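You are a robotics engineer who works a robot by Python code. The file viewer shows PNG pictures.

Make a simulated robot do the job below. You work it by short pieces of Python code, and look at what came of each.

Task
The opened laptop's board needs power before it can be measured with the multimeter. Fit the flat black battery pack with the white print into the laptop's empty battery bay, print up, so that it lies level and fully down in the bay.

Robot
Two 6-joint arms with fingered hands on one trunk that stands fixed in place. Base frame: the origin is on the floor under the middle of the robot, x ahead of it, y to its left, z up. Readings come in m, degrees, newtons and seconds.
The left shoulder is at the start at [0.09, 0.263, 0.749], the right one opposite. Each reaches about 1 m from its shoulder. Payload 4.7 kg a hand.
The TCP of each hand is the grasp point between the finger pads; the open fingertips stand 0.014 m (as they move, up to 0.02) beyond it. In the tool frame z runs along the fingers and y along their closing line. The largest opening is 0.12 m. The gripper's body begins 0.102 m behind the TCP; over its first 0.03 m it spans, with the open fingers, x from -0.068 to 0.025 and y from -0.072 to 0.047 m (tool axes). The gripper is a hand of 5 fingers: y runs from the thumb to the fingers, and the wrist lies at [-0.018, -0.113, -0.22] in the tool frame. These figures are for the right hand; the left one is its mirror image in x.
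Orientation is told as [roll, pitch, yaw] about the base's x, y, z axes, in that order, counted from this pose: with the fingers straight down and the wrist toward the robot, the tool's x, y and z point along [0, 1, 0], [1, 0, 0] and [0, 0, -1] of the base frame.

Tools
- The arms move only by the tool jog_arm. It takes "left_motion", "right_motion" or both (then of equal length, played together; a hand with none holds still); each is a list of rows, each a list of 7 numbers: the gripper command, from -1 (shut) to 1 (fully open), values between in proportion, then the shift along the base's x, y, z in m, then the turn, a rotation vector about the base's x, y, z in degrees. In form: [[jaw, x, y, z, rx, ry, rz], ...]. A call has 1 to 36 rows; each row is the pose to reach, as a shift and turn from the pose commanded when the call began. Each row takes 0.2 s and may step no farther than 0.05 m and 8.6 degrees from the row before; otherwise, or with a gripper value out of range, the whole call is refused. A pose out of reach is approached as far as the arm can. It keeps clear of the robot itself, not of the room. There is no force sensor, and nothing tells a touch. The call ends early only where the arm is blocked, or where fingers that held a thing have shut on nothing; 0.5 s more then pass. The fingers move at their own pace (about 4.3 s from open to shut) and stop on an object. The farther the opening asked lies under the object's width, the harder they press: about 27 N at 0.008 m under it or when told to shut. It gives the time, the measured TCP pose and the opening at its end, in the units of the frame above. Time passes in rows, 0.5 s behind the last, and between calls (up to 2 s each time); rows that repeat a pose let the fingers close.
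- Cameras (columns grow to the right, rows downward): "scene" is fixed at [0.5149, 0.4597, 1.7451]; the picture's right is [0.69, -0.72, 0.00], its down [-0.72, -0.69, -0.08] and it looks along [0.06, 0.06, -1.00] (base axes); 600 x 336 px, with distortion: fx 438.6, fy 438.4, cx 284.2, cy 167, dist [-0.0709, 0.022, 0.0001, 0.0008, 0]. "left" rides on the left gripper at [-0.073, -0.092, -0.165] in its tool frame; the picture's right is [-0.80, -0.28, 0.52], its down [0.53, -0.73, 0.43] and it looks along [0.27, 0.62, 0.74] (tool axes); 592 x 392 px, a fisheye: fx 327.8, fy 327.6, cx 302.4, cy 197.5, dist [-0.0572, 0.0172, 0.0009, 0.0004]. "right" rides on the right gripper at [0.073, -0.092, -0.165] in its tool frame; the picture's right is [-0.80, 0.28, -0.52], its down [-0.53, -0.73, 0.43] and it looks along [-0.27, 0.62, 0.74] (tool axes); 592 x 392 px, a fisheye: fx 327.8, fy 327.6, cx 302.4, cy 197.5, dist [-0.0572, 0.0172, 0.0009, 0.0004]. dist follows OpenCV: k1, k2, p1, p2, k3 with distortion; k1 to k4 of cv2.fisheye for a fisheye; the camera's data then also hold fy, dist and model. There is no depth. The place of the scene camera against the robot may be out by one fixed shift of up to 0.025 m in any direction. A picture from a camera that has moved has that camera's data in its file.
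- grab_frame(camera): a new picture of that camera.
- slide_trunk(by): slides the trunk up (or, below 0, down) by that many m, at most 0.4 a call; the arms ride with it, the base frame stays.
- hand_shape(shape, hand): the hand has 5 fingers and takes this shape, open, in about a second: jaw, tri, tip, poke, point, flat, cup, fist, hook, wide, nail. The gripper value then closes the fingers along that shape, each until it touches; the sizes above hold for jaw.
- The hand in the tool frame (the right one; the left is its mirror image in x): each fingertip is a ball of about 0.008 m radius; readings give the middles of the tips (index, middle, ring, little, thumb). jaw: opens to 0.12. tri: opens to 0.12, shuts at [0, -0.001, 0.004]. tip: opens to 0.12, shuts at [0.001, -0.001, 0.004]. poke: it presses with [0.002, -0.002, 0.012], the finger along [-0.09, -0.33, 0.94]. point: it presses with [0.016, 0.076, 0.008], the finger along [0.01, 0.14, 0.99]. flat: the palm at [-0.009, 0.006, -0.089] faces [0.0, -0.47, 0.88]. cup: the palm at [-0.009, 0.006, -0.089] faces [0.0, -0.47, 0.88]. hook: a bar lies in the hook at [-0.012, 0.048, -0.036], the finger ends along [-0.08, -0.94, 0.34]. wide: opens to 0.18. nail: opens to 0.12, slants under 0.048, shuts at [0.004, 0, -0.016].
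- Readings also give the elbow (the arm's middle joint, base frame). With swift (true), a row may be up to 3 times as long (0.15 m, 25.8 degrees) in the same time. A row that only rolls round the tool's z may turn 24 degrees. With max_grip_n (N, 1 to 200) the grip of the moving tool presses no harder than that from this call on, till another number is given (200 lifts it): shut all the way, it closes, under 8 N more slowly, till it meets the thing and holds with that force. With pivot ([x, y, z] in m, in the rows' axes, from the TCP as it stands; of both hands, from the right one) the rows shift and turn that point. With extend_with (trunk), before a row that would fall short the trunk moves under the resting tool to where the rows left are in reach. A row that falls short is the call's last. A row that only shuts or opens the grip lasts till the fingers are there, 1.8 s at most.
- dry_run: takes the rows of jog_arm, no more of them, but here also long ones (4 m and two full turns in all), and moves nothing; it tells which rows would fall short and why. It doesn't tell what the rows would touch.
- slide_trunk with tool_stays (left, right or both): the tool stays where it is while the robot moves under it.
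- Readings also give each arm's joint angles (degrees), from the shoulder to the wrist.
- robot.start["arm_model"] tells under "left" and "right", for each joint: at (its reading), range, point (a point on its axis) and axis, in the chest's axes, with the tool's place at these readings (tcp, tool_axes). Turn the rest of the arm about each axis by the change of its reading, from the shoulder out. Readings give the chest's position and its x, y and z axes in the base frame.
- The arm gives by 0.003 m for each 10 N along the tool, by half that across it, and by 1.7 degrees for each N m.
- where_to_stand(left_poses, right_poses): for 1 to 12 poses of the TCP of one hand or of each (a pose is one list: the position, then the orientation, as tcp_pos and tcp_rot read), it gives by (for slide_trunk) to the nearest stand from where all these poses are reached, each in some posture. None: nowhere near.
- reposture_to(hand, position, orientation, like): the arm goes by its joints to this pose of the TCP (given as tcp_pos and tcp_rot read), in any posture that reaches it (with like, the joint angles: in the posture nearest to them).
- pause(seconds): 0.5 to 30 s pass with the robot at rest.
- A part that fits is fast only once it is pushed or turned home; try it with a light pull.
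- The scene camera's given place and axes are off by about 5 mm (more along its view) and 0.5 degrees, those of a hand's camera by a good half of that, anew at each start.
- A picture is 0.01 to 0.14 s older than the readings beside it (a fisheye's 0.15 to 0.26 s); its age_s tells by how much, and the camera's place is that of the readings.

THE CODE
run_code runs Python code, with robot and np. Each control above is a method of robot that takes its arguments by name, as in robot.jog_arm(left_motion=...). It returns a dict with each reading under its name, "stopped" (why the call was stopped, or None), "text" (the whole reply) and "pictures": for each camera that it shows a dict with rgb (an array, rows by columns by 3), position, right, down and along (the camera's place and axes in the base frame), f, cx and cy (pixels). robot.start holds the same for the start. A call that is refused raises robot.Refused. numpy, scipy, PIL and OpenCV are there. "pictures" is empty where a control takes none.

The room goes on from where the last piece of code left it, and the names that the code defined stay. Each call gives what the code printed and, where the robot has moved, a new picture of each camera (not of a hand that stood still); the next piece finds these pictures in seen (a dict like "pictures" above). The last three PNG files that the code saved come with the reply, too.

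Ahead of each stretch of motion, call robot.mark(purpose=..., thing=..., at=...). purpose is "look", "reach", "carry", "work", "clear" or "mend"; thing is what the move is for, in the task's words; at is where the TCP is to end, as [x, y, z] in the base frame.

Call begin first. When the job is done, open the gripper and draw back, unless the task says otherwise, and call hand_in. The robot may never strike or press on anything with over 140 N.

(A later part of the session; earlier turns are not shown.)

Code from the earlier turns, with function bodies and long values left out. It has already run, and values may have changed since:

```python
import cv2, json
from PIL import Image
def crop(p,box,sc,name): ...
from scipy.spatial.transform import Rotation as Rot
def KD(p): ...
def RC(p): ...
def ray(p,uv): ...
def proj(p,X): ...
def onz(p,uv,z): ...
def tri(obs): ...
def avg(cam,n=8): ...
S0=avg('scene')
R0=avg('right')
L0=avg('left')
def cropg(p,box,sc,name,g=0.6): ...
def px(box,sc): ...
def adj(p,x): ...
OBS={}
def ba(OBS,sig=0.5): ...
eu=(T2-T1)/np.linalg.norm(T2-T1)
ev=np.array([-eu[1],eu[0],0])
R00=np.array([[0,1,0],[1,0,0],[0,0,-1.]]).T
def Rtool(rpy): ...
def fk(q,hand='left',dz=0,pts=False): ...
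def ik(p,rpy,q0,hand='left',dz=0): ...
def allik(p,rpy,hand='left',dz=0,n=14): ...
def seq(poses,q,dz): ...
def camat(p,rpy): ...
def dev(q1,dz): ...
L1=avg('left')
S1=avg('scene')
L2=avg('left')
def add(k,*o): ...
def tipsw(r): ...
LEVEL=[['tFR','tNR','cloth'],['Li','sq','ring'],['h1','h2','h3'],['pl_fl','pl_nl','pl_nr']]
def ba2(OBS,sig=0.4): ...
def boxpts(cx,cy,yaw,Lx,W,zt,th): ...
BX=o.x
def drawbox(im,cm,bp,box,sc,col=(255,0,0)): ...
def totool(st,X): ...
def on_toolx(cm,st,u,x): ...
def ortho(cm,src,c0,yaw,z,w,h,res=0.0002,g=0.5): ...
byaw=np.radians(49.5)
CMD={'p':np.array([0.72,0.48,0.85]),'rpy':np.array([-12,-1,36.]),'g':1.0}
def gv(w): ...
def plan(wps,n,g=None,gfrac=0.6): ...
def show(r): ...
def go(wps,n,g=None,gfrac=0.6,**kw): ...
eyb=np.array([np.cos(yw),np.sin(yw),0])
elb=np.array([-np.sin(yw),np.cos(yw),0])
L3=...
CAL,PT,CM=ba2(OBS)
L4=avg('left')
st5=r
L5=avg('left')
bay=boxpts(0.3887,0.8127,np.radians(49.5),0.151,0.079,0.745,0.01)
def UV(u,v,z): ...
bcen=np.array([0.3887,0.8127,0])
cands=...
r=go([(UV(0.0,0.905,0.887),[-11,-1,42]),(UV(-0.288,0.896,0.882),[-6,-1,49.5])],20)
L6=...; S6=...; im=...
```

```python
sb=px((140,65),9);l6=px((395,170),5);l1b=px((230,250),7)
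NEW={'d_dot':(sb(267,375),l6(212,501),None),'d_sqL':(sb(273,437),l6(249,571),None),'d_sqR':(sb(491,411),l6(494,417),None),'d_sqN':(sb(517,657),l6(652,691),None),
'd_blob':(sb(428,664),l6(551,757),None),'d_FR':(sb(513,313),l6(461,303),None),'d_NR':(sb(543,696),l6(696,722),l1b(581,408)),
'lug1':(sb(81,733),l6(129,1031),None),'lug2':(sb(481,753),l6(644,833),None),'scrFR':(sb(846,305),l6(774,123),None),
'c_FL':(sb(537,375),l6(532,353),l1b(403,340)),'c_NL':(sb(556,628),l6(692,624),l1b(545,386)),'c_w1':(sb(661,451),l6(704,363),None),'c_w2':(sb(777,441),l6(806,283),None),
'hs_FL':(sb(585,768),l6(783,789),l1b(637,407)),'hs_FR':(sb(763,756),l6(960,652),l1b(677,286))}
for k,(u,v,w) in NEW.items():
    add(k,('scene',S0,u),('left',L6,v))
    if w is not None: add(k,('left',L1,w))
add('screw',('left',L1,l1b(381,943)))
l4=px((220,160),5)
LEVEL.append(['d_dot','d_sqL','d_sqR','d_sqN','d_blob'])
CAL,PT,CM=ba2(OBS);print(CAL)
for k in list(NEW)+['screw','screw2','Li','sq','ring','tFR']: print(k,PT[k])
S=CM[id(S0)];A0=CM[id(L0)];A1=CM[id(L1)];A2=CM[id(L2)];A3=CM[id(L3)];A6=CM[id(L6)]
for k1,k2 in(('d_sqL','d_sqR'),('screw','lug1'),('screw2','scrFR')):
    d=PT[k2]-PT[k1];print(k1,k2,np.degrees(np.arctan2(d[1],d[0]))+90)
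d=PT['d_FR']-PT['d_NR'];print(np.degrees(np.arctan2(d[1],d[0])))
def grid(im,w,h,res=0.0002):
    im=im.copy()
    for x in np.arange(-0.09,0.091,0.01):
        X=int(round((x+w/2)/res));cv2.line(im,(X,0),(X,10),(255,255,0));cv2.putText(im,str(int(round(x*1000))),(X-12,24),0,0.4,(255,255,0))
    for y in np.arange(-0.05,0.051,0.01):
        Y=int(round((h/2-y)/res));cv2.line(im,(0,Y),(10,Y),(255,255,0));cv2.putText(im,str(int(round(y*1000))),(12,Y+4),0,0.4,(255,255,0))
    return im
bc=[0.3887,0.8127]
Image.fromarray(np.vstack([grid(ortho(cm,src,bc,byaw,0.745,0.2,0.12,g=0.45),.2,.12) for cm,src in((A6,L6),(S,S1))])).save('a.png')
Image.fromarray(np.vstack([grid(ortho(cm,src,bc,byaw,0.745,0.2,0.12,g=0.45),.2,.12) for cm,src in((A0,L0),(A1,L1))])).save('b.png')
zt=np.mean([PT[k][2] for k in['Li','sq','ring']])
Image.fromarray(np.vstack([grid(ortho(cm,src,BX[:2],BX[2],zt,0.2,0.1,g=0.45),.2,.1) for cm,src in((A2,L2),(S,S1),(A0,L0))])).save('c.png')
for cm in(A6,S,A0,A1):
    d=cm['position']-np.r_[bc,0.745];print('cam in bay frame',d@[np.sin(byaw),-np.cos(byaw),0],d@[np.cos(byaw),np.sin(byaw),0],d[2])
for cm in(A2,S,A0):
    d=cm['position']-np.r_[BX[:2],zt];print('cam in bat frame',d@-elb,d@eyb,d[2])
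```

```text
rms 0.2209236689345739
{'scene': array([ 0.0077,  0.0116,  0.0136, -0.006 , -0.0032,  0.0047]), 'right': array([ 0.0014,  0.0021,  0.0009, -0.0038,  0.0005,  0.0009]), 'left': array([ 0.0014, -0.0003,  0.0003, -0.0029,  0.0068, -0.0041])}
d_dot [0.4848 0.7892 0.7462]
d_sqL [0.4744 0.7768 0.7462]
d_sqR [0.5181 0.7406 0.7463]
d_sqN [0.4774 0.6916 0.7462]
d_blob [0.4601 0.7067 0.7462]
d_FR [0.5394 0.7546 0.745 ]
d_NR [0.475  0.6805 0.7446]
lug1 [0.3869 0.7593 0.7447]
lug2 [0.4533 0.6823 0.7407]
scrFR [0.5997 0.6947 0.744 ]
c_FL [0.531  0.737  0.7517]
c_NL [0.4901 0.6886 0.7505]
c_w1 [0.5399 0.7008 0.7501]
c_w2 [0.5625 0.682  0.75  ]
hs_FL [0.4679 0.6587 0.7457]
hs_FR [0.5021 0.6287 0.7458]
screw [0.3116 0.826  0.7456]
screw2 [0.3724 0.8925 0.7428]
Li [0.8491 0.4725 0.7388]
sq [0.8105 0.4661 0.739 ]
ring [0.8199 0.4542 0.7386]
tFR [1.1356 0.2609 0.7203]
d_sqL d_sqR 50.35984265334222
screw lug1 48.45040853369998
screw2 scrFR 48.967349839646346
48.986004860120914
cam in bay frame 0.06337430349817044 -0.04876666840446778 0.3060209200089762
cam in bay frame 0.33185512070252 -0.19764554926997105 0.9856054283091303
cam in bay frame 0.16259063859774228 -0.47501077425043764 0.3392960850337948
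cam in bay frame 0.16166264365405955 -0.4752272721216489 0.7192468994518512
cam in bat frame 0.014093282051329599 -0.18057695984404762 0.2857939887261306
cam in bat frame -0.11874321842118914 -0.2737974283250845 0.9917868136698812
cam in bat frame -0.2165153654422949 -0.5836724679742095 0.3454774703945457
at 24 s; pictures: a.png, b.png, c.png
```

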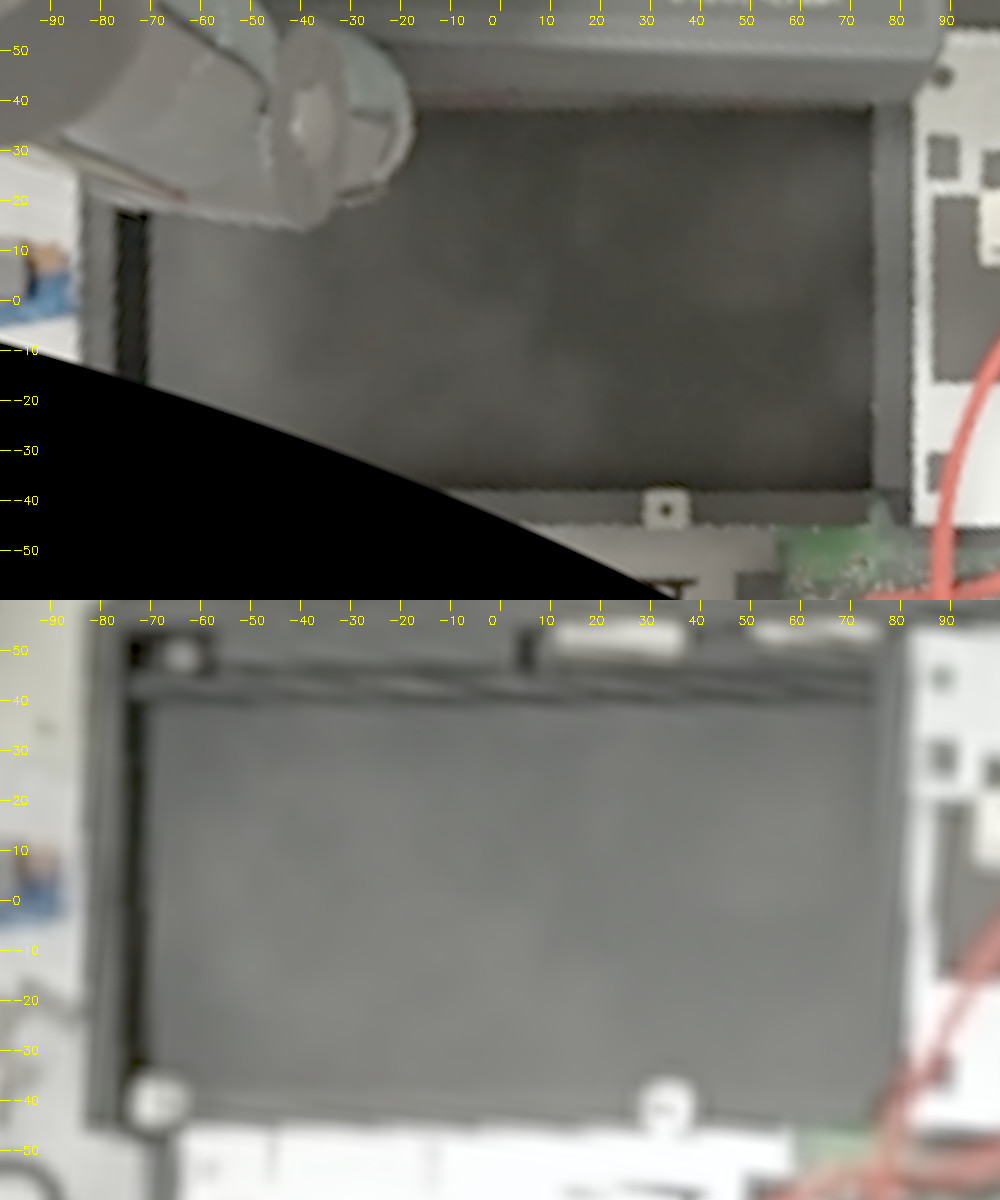

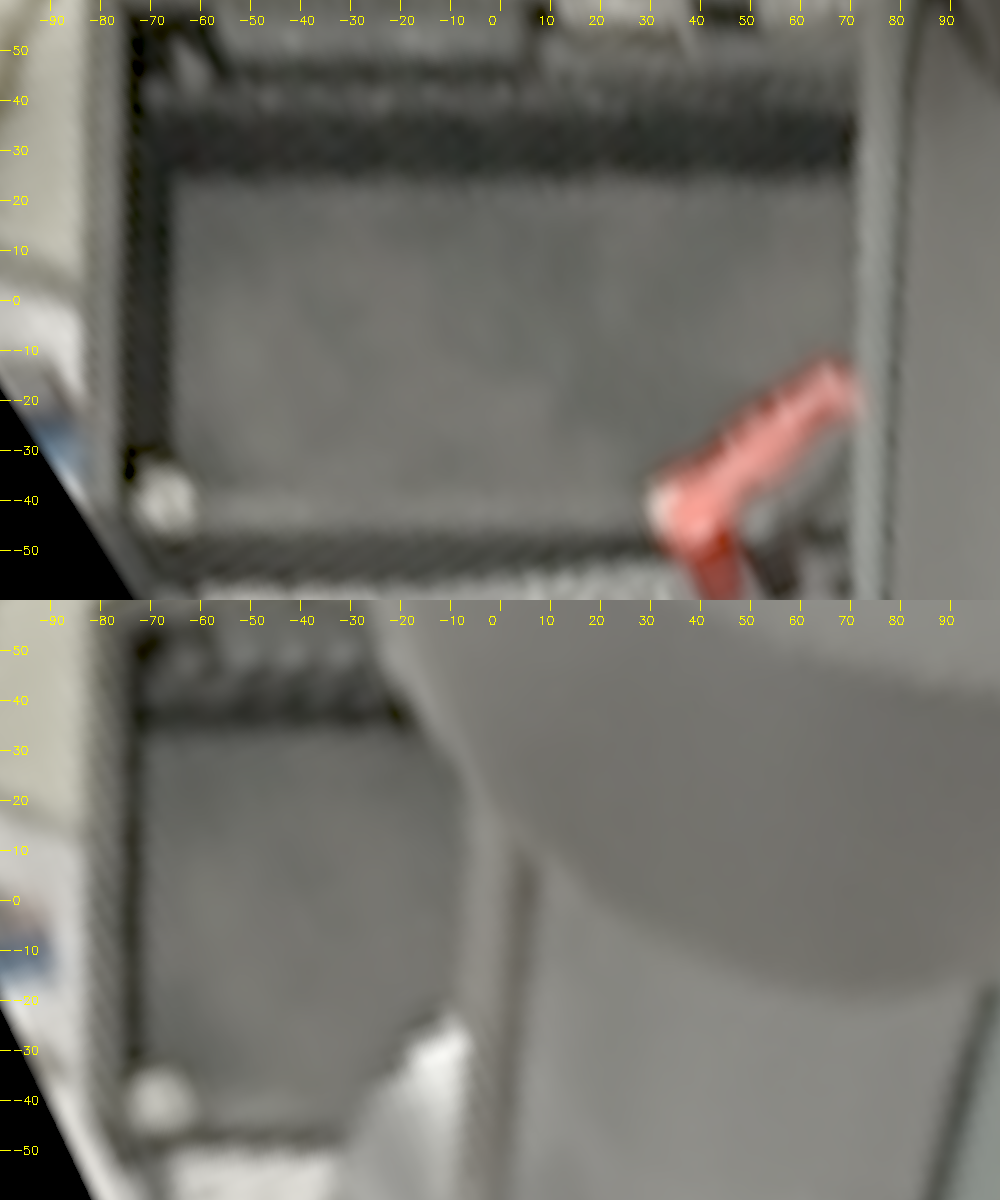

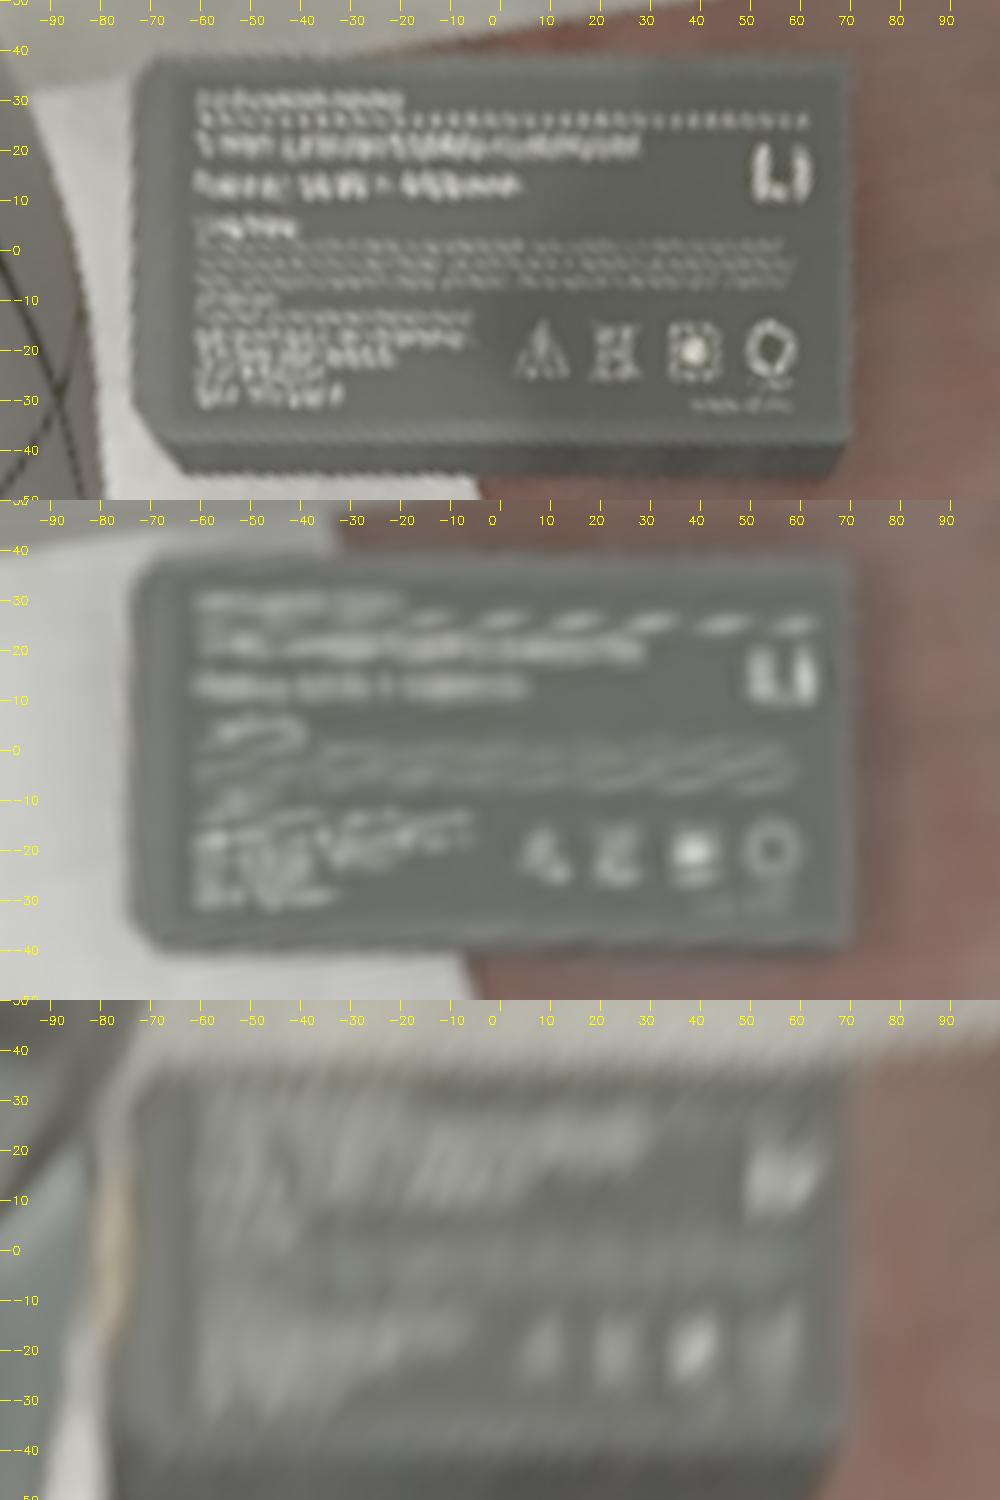

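```python
ims=[cropg(L3,(385,190,445,300),8,'t.png',0.45),cropg(L5,(385,180,445,290),8,'t.png',0.45),cropg(L6,(385,180,445,290),8,'t.png',0.45)]
Image.fromarray(np.hstack(ims)).save('a.png')
ims=[cropg(S6,(120,65,170,125),12,'t.png',0.45),cropg(R0,(45,65,95,125),12,'t.png',0.45)]
Image.fromarray(np.hstack(ims)).save('b.png')
# battery frame: x right, y far, z up, origin top middle
Rb0=np.array([-elb,eyb,[0,0,1]]).T;pb0=np.r_[BX[:2],zt]
A4=adj(L4,CAL['left'])
Image.fromarray(np.vstack([grid(ortho(cm,src,BX[:2],BX[2],zt,0.2,0.1,g=0.45),.2,.1) for cm,src in((A3,L3),(A4,L4),(A4,L6))])).save('c.png')
print([ (PT[k]-pb0)@Rb0 for k in('Li','sq','ring')])
print([ (onz(A4,u,zt)-pb0)@Rb0 for u in(l4(790,235),l4(772,532),l4(891,469))])
```

```text
[array([ 0.0563,  0.0146, -0.    ]), array([ 0.0391, -0.0205,  0.0002]), array([ 0.0543, -0.0198, -0.0002])]
[array([0.055 , 0.0148, 0.    ]), array([ 0.0375, -0.0204,  0.    ]), array([ 0.0528, -0.0197,  0.    ])]
at 24 s; pictures: t.png, b.png, c.png
```

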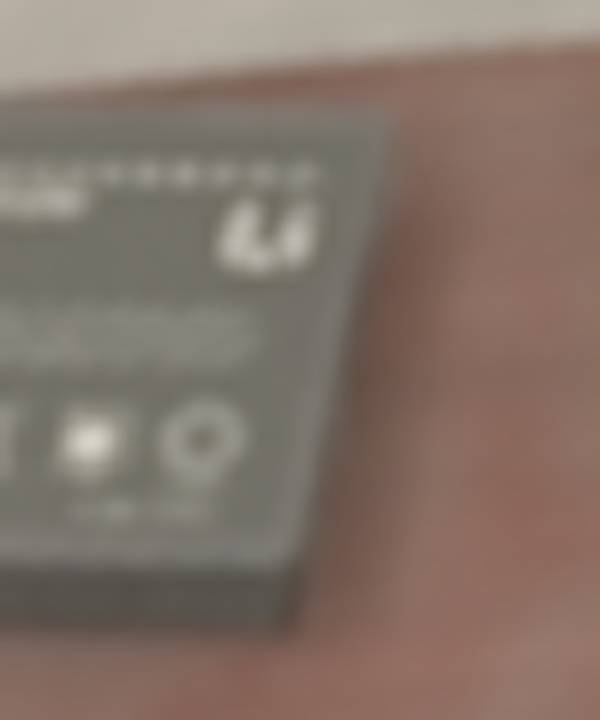

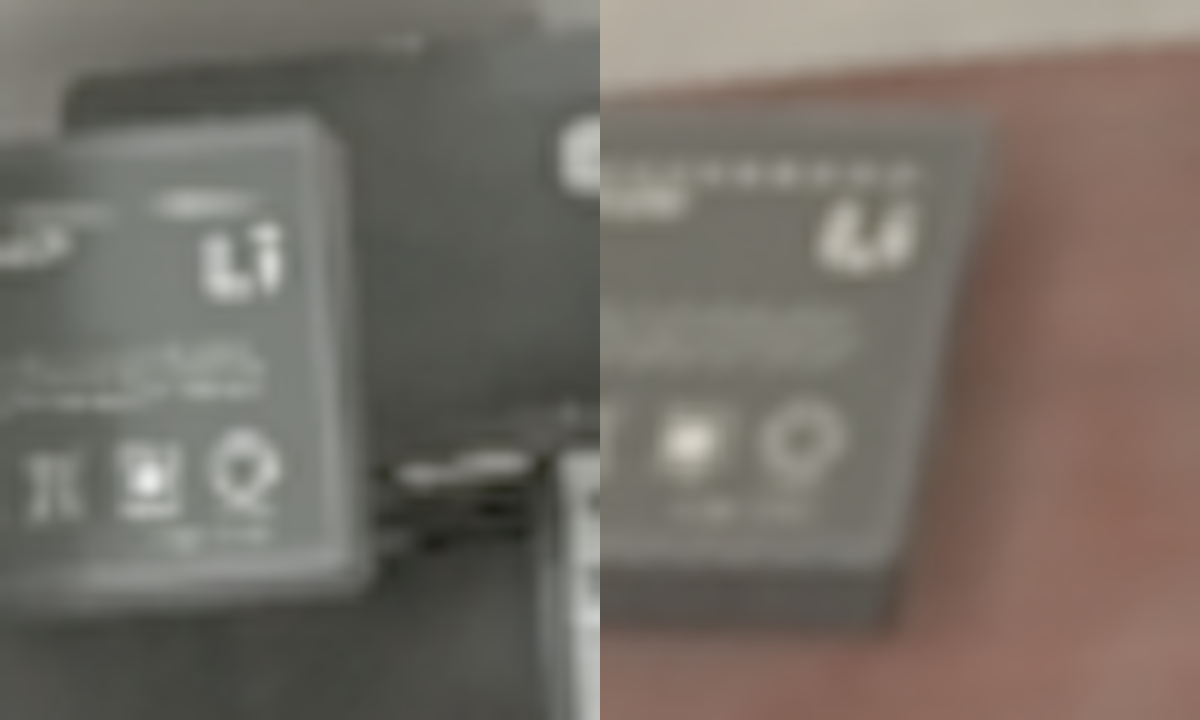

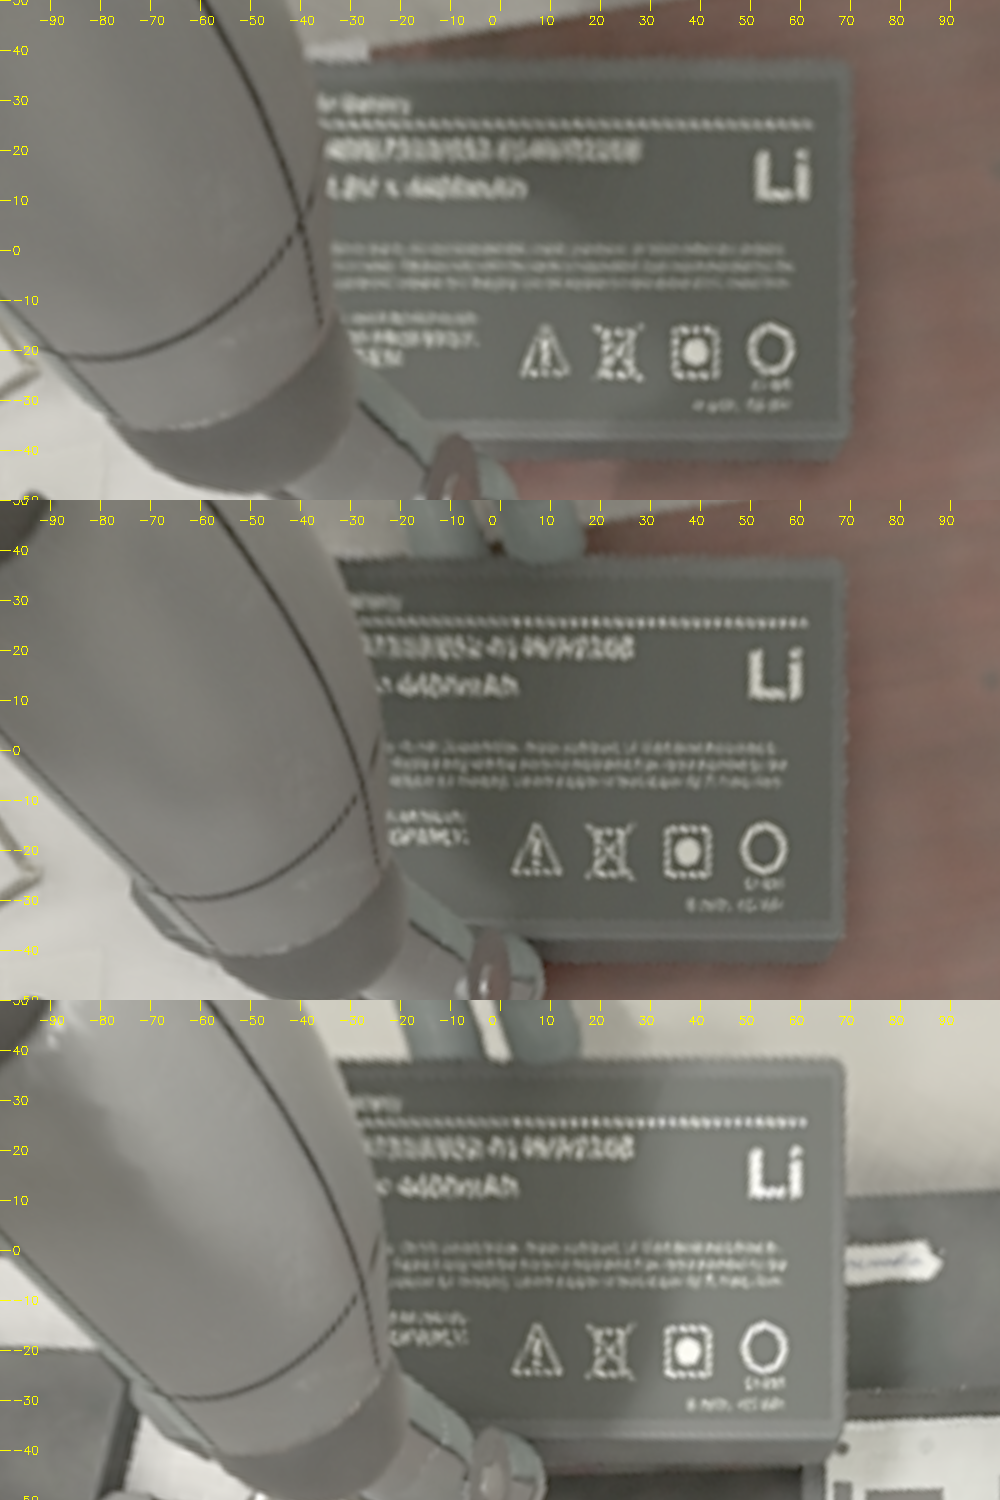

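```python
def T(R,p): M=np.eye(4);M[:3,:3]=R;M[:3,3]=p;return M
def Tc(cm): U,_,Vt=np.linalg.svd(RC(cm));return T(U@Vt,cm['position'])
def Tt(st): return T(Rtool(st['left_tcp_rot']),st['left_tcp_pos'])
inv=np.linalg.inv
T_cb=inv(Tc(A4))@T(Rb0,pb0+Rb0@[-0.0015,0.0001,0])
Rbay=np.array([[np.sin(byaw),-np.cos(byaw),0],[np.cos(byaw),np.sin(byaw),0],[0,0,1]]).T
Tbay=T(Rbay,np.r_[bc,0])
def batT(tilt,zedge,xe=0.0715,yc=0.0019,yaw=0):
    R=Rot.from_euler('yz',[tilt,yaw],degrees=True).as_matrix()
    return Tbay@T(R,np.array([xe,yc,zedge])-R@[0.0703,0,-0.018])
def cmd_for(Tb_target,Tb_now):
    M=Tb_target@inv(Tb_now)@T(Rtool(CMD['rpy']),CMD['p'])
    return M[:3,3],Rot.from_matrix(M[:3,:3]@R00.T).as_euler('xyz',degrees=True)
def report(Tb):
    M=inv(Tbay)@Tb
    print('rot',Rot.from_matrix(M[:3,:3]).as_euler('xyz',degrees=True))
    for n_,p in(('FRb',[.0703,.0382,-.018]),('NRb',[.0703,-.0378,-.018]),('FLb',[-.068,.0382,-.018]),('NLb',[-.068,-.0378,-.018])): print(n_,((M@np.r_[p,1])[:3]*1000).round(1))
Tb6=Tc(A6)@T_cb;report(Tb6)
print('scene check',proj(S,[(Tb6@np.r_[p,1])[:3] for p in([.0563,.0146,0],[.0391,-.0205,0],[.0543,-.0198,0])])-np.array([px((120,65),12)(*u) for u in((243,265),(149,480),(246,465))]))
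p,rpy=cmd_for(batT(6.5,0.752),Tb6);print(p,rpy)
robot.mark(purpose="carry",thing="flat black battery pack",at=(p-[0,0,0.018]).tolist())
mid=p+0.25*(CMD['p']-p)*[1,1,0]+[0,0,0.05]
r=go([(mid,rpy),(p,rpy)],10)
if r:
    st7=r;L7=avg('left',16);S7=avg('scene')
    cropg(L7,(395,130,592,392),4,'a.png',0.6)
    A7=adj(L7,CAL['left']);report(Tc(A7)@T_cb)
    Image.fromarray(np.vstack([grid(ortho(cm,src,bc,byaw,0.745,0.3,0.13,res=.00025,g=0.45),.3,.13,.00025) for cm,src in((A6,L6),(A7,L7))])).save('b.png')
```

```text
rot [-0.0043  5.8868  0.0037]
FRb [ 76.3  82.6 858.1]
NRb [ 76.3   6.6 858.1]
FLb [-61.3  82.6 872.3]
NLb [-61.3   6.6 872.3]
scene check [[-0.2285 -0.1779]
 [ 0.1086 -0.2384]
 [-0.2971  0.0113]]
[0.3905 0.8121 0.7767] [-5.3867 -1.0041 49.4851]
stopped None
t 26.6
left_tcp_pos [0.3901, 0.8128, 0.7779]
left_tcp_rot [-5.5, -0.8, 49.5]
left_finger_gap 0.0714
left_fingertips [[-0.0102, 0.0456, 0.0052], [0.0096, 0.046, 0.0051], [0.0297, -0.0049, -0.0778], [0.0441, -0.0069, -0.0838], [-0.0013, -0.0437, 0.0037]]
left_joint angles [-22.4, 70.0, 0.0, 87.3, -140.1, 38.8, -118.0]
left_elbow [-0.0066, 0.6655, 1.1305]
chest position [0.0034, 0.0051, 1.2673]
rot [-0.0213  6.5178  0.1217]
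FRb [ 68.7  37.9 754.2]
NRb [ 68.9 -38.1 754.3]
FLb [-68.7  37.6 769.9]
NLb [-68.5 -38.4 770. ]
at 27 s; pictures: scene, left, a.png, b.png
```

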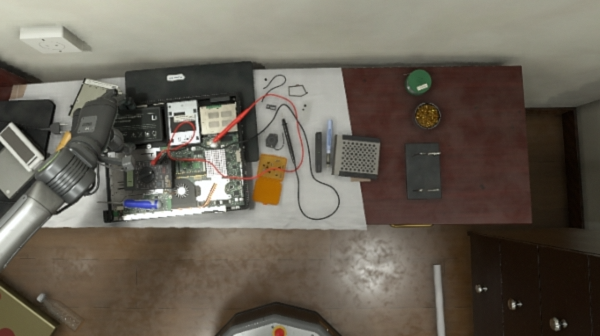

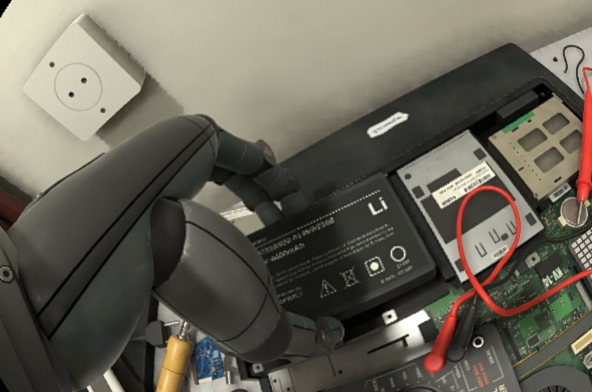

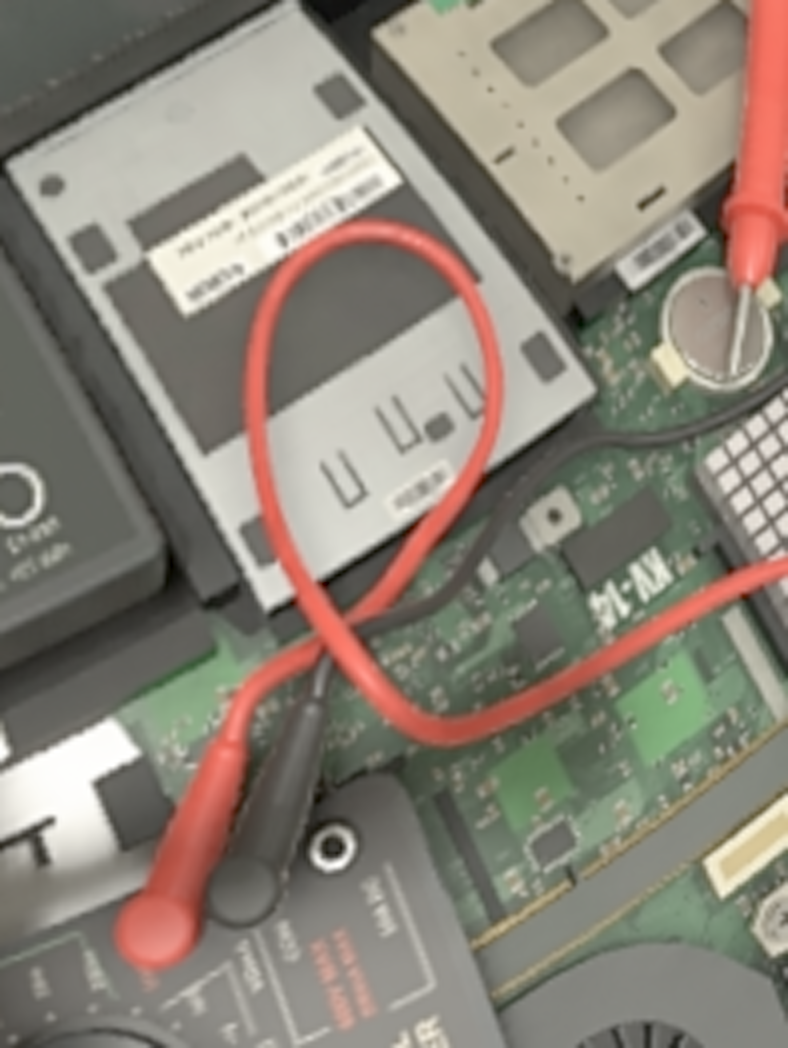

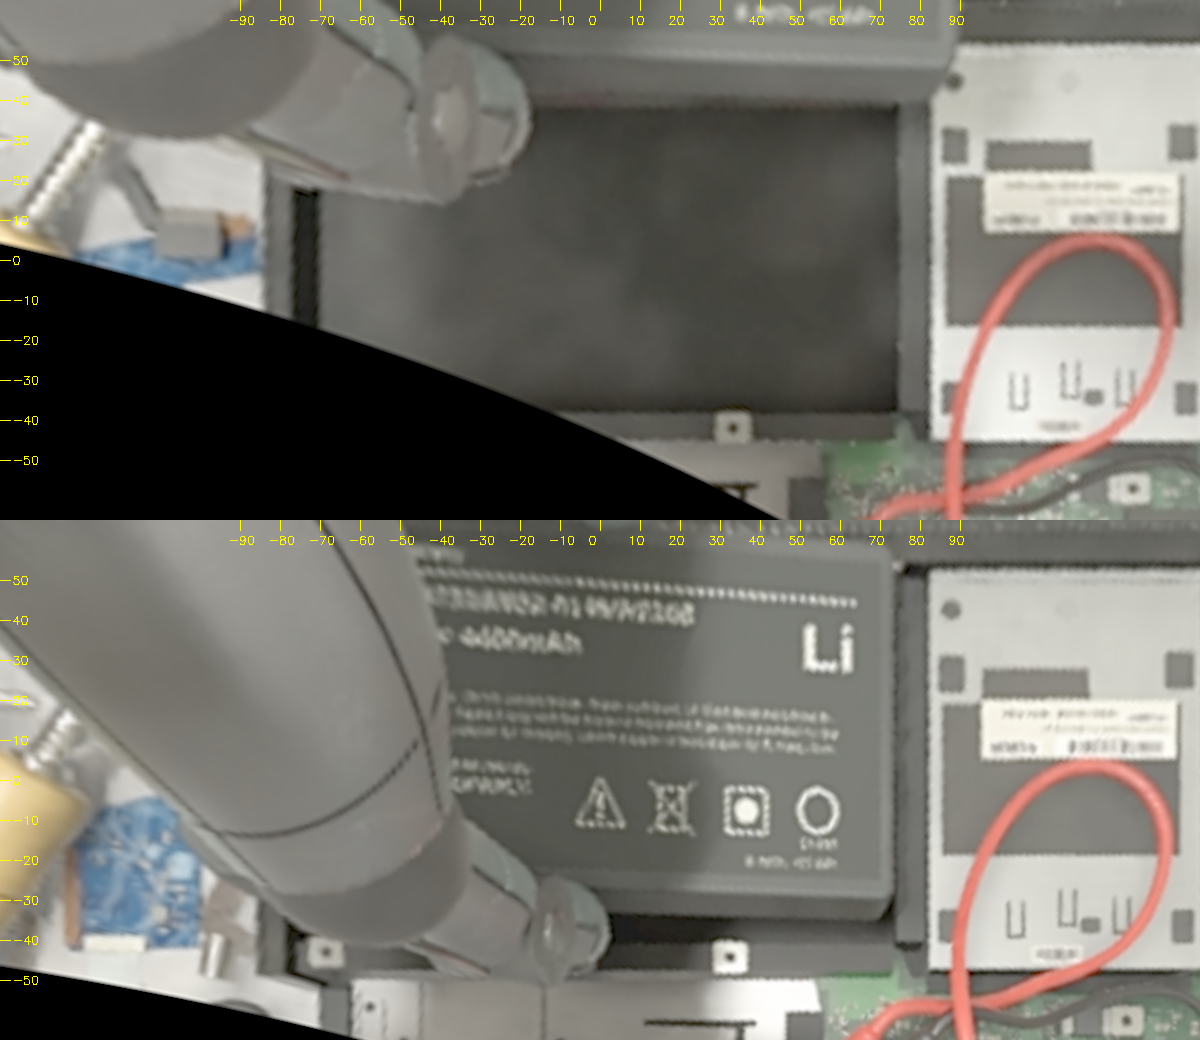

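```python
l7=px((395,130),4)
def dark_centroid(p,u,rad=2.2):
    g=cv2.resize(p['f32'].mean(2).astype(np.float32),None,fx=4,fy=4,interpolation=cv2.INTER_CUBIC)
    u=np.array(u,float)
    for it in range(4):
        c_=(u+.5)*4-.5;R_=int(rad*4)+1;x0,y0=int(c_[0])-R_,int(c_[1])-R_
        w=g[y0:y0+2*R_+2,x0:x0+2*R_+2];YY,XX=np.mgrid[y0:y0+w.shape[0],x0:x0+w.shape[1]]
        m=np.hypot(XX-c_[0],YY-c_[1])<=rad*4;th=(w[m].min()+np.percentile(w[m],80))/2;ww=np.clip(th-w,0,None)*m
        u=(np.array([(ww*XX).sum(),(ww*YY).sum()])/ww.sum()+.5)/4-.5
    return u
def bayw(x,y,z): return (Tbay@[x/1000,y/1000,z,1])[:3]
N7={'d_dot':l7(51,185),'d_sqL':l7(92,248),'d_sqR':l7(339,96),'d_sqN':l7(542,357),'d_blob':l7(439,427),'d_NR':l7(596,392),'lug2':l7(555,515),'c_FL':l7(372,32),'c_NL':l7(573,283),'hs_FL':l7(700,461),
'lug1':dark_centroid(L7,proj(A7,bayw(32.5,-44.3,.745))[0]),'screw':dark_centroid(L7,proj(A7,bayw(-68.5,-43,.745))[0]),
'so1':dark_centroid(L7,(54,52),3),'so2':dark_centroid(L7,(84,80),4),'so3':dark_centroid(L7,(103,110),3)}
for k,u in N7.items(): print(k,u,proj(A7,PT[k])[0]-u); add(k,('left',L7,u))
CAL,PT,CM=ba2(OBS);print(CAL['left'])
S=CM[id(S0)];A0=CM[id(L0)];A1=CM[id(L1)];A2=CM[id(L2)];A3=CM[id(L3)];A6=CM[id(L6)];A7=CM[id(L7)]
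for k in N7: print(k,((inv(Tbay)@np.r_[PT[k],1])[:3]*1000).round(1),(proj(A7,PT[k])[0]-N7[k]).round(1))
Tb7=Tc(A7)@T_cb;report(Tb7)
Image.fromarray(np.vstack([grid(ortho(cm,src,bc,byaw,0.743,0.2,0.12,g=0.45),.2,.12) for cm,src in((A6,L6),(A7,L7))])).save('a.png')
Image.fromarray(np.vstack([grid(ortho(cm,src,bc,byaw,0.743,0.2,0.12,g=0.45),.2,.12) for cm,src in((S,S1),(A0,L0))])).save('b.png')
def batpts(Tb):
    d={}
    for n_,x,y in(('FL',-.068,.0382),('FR',.0703,.0382),('NR',.0703,-.0378),('NL',-.068,-.0378)):
        d[n_]=(Tb@[x,y,0,1])[:3];d[n_+'b']=(Tb@[x,y,-.018,1])[:3]
    return d
box=(90,90,190,165);im=cropg(S7,box,10,'c.png',0.5);drawbox(im,S,batpts(Tb7),box,10)
box=(250,165,450,345);im2=cropg(L7,box,5,'c.png',0.5);drawbox(im2,A7,batpts(Tb7),box,5)
Image.fromarray(np.vstack([im,im2])).save('c.png')
```

```text
d_dot [407.375 175.875] [-0.6858 -2.9403]
d_sqL [417.625 191.625] [-0.5483 -3.0995]
d_sqR [479.375 153.625] [-0.8553 -2.8656]
d_sqN [530.125 218.875] [-0.6777 -3.545 ]
d_blob [504.375 236.375] [-0.6835 -3.6332]
d_NR [543.625 227.625] [-0.8396 -3.7493]
lug2 [533.375 258.375] [-1.1246 -3.0559]
c_FL [487.625 137.625] [-1.5125 -3.5047]
c_NL [537.875 200.375] [-0.1794 -3.5289]
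hs_FL [569.625 244.875] [-0.7857 -3.5285]
lug1 [389.0573 316.0779] [-0.0168 -3.7223]
screw [257.4103 367.088 ] [-0.0582 -4.1605]
so1 [59.9449 55.3503] [-7.3511  5.7202]
so2 [83.2197 79.743 ] [ 1.4518 -1.7993]
so3 [102.3775 110.0928] [ 1.6295 -2.1431]
rms 0.35118019628890396
[ 0.0012 -0.0005  0.0004 -0.003   0.0076 -0.0058]
d_dot [ 88.3  44.1 745.8] [-0.  0.]
d_sqL [ 88.4  27.9 745.8] [ 0. -0.]
d_sqR [145.2  28.8 746. ] [0.  0.1]
d_sqN [146.1 -34.9 745.8] [ 0. -0.]
d_blob [123.3 -34.8 745.8] [ 0. -0.]
d_NR [151.7 -45.1 744. ] [-0.  -0.1]
lug2 [133.9 -57.8 741.5] [-0.2  0.1]
c_FL [157.8  34.5 750.5] [-0.2 -0.1]
c_NL [157.7 -28.7 749.8] [0.3 0. ]
hs_FL [160.4 -66.2 745.5] [-0.  0.]
lug1 [ 33.1 -42.4 743.8] [ 0.1 -0. ]
screw [-66.7 -41.9 746.4] [ 0.  -0.2]
so1 [-84.2 150.8 950.2] [-0.8  0.5]
so2 [-82.5 146.9 919.3] [ 0.2 -0.2]
so3 [-91.7 146.9 886.9] [ 0.3 -0.2]
rot [0.0607 6.334  0.2101]
FRb [ 69.3  39.4 754.7]
NRb [ 69.6 -36.6 754.6]
FLb [-68.1  38.9 769.9]
NLb [-67.9 -37.1 769.9]
at 27 s; pictures: a.png, b.png, c.png
```

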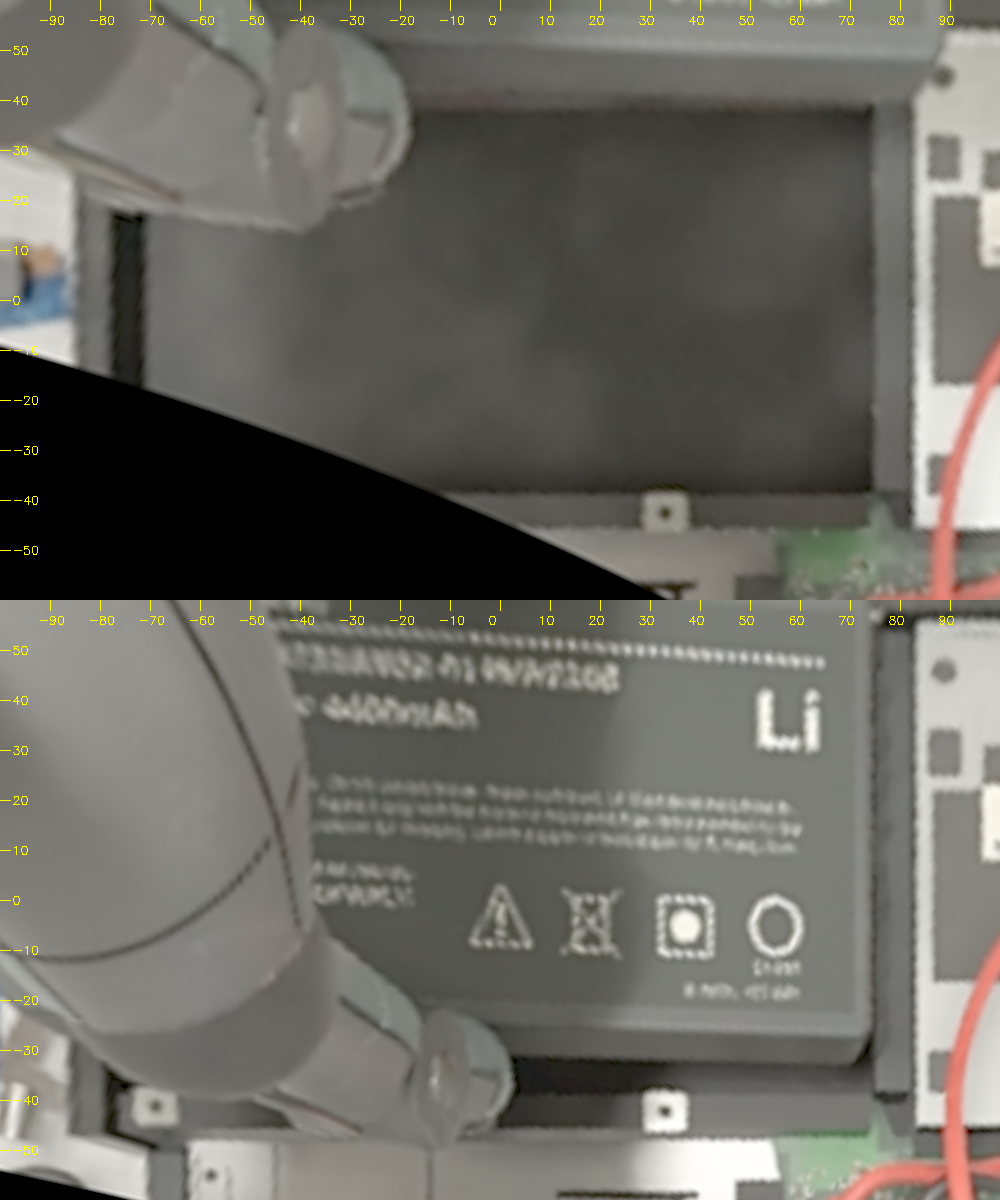

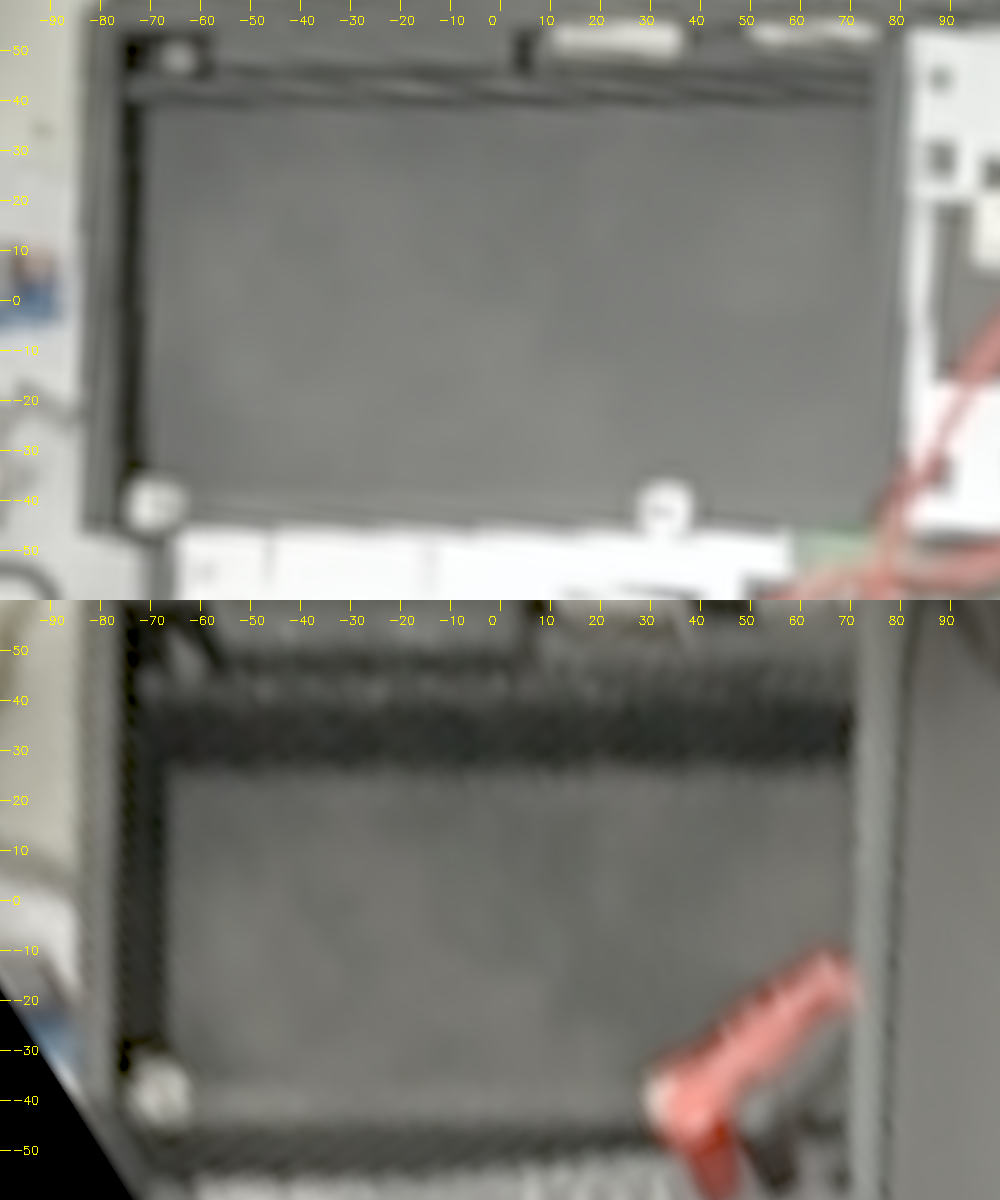

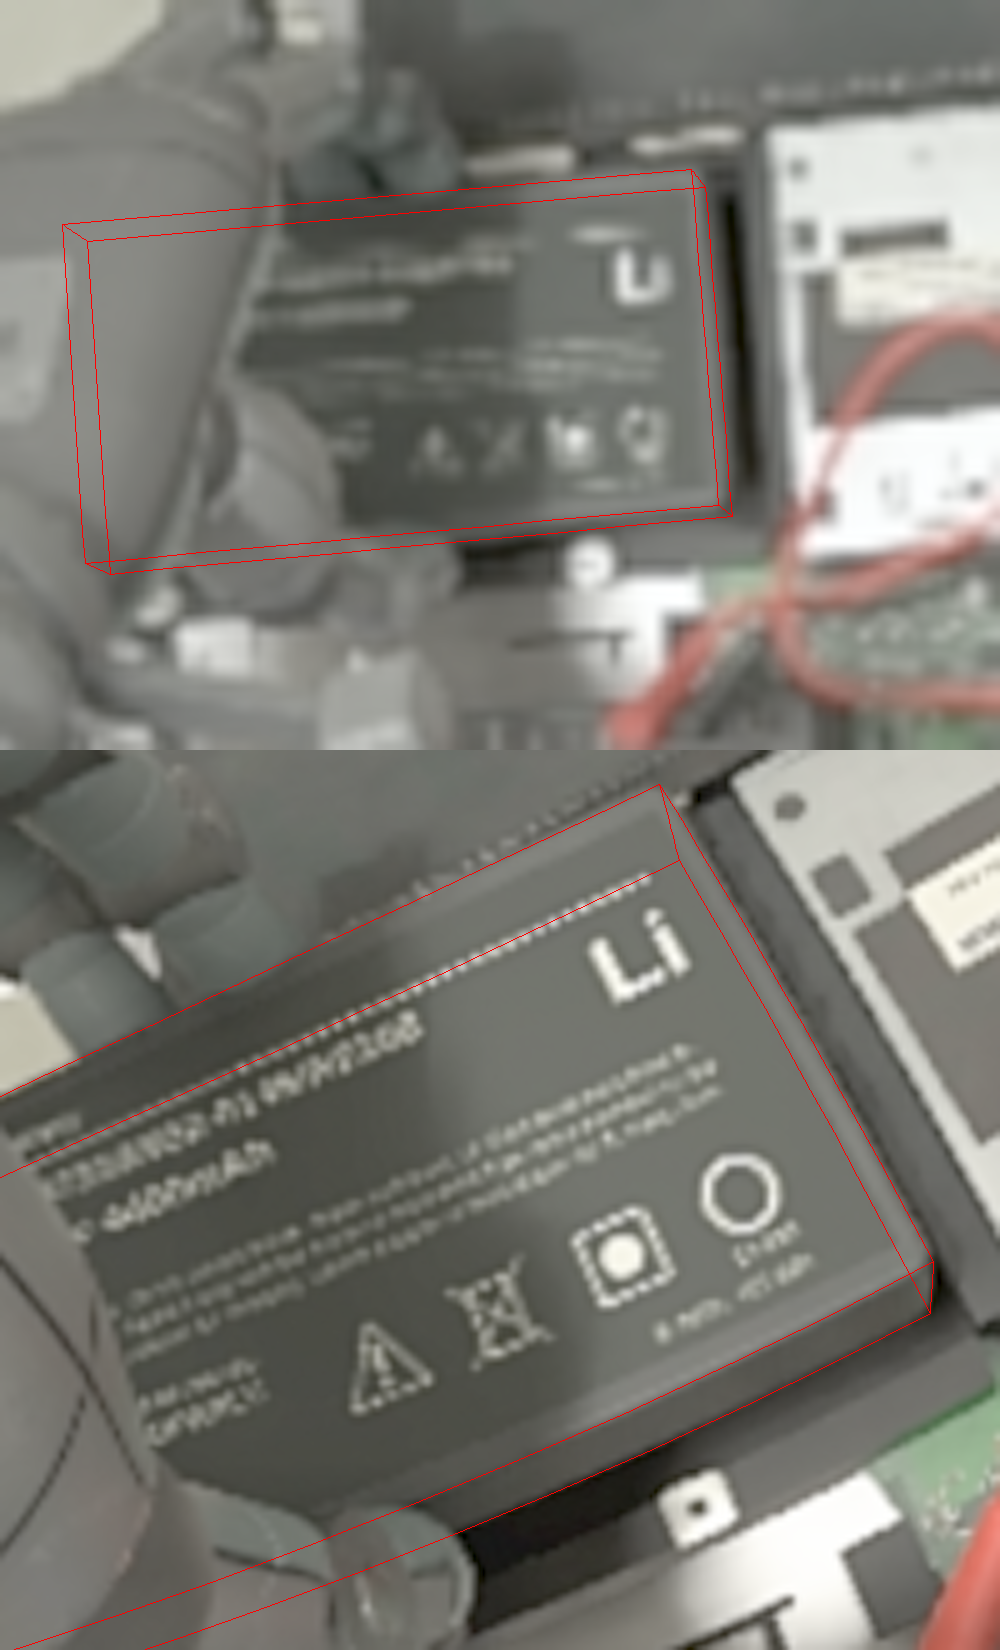

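```python
OBS['so1']=OBS['so1'][:-1]+[('left',L7,dark_centroid(L7,(51,62.5),3))];print(OBS['so1'][-1][2])
CAL,PT,CM=ba2(OBS);print(CAL['left'])
S=CM[id(S0)];A0=CM[id(L0)];A1=CM[id(L1)];A2=CM[id(L2)];A3=CM[id(L3)];A6=CM[id(L6)];A7=CM[id(L7)]
for k in ('lug1','screw','screw2','d_dot','d_sqN','so1'): print(k,((inv(Tbay)@np.r_[PT[k],1])[:3]*1000).round(1))
Tb7=Tc(A7)@T_cb;report(Tb7)
import matplotlib;matplotlib.use('Agg');import matplotlib.pyplot as plt
def prof(cm,src,axis,rng_,span,z=0.743):
    t=np.arange(*rng_,0.1);o=np.linspace(*span,30);TT,OO=np.meshgrid(t,o)
    X,Y=(TT,OO) if axis=='x' else (OO,TT)
    W=np.stack([X/1000,Y/1000,0*X+z],-1).reshape(-1,3)@Rbay.T+np.r_[bc,0]
    u=proj(cm,W).reshape(*X.shape,2).astype(np.float32)
    return t,cv2.remap(src['f32'].mean(2).astype(np.float32),u[...,0],u[...,1],cv2.INTER_CUBIC).mean(0)
fig,ax=plt.subplots(2,2,figsize=(13,9))
for a_,items in zip(ax.ravel(),[
 [('L6 r',A6,L6,'y',(-46,-30),(45,70)),('L6 l',A6,L6,'y',(-46,-30),(8,25)),('L7 r',A7,L7,'y',(-46,-34),(50,68)),('L7 m',A7,L7,'y',(-46,-34),(5,25)),('L7 lugL',A7,L7,'y',(-46,-34),(-72,-71)),('L7 lugR',A7,L7,'y',(-46,-34),(30,31))],
 [('S l',S,S1,'y',(20,50),(-50,-10)),('S r',S,S1,'y',(20,50),(20,60)),('L0 l',A0,L0,'y',(20,50),(-50,-10)),('L0 r',A0,L0,'y',(20,50),(20,60)),('L1',A1,L1,'y',(20,50),(-55,-30))],
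 [('L6',A6,L6,'x',(-84,-60),(-8,15)),('S',S,S1,'x',(-84,-60),(-25,25)),('L0',A0,L0,'x',(-84,-60),(-25,15)),('L1',A1,L1,'x',(-84,-60),(-25,25))],
 [('L6',A6,L6,'x',(68,83),(-30,30)),('L7',A7,L7,'x',(68,83),(-37,-33)),('S7',S,S7,'x',(68,83),(-20,25))]]):
    for n_,*args in items: t,v=prof(*args);a_.plot(t,v*(0.3 if 'lug' in n_ else 1),label=n_)
    a_.legend();a_.grid();a_.set_ylim(0,90)
plt.tight_layout();plt.savefig('a.png',dpi=90)
```

```text
[51.4236 64.3345]
rms 0.21706827730660494
[ 0.0016 -0.0007  0.0002 -0.0036  0.0068 -0.0048]
lug1 [ 33.4 -42.6 745.1]
screw [-66.8 -41.7 746.6]
screw2 [-64.   48.9 743.2]
d_dot [ 88.5  43.7 746.5]
d_sqN [146.1 -35.2 746.4]
so1 [-91.4 147.1 951.2]
rot [-0.0025  6.4895  0.1545]
FRb [ 69.6  39.4 754.8]
NRb [ 69.8 -36.6 754.8]
FLb [-67.8  39.  770.4]
NLb [-67.6 -37.  770.4]
Traceback (most recent call last):
  File "code30", line 7, in <module>
    import matplotlib;matplotlib.use('Agg');import matplotlib.pyplot as plt
    ^^^^^^^^^^^^^^^^^
ModuleNotFoundError: No module named 'matplotlib'
at 27 s; pictures: none, as the robot has not moved
```

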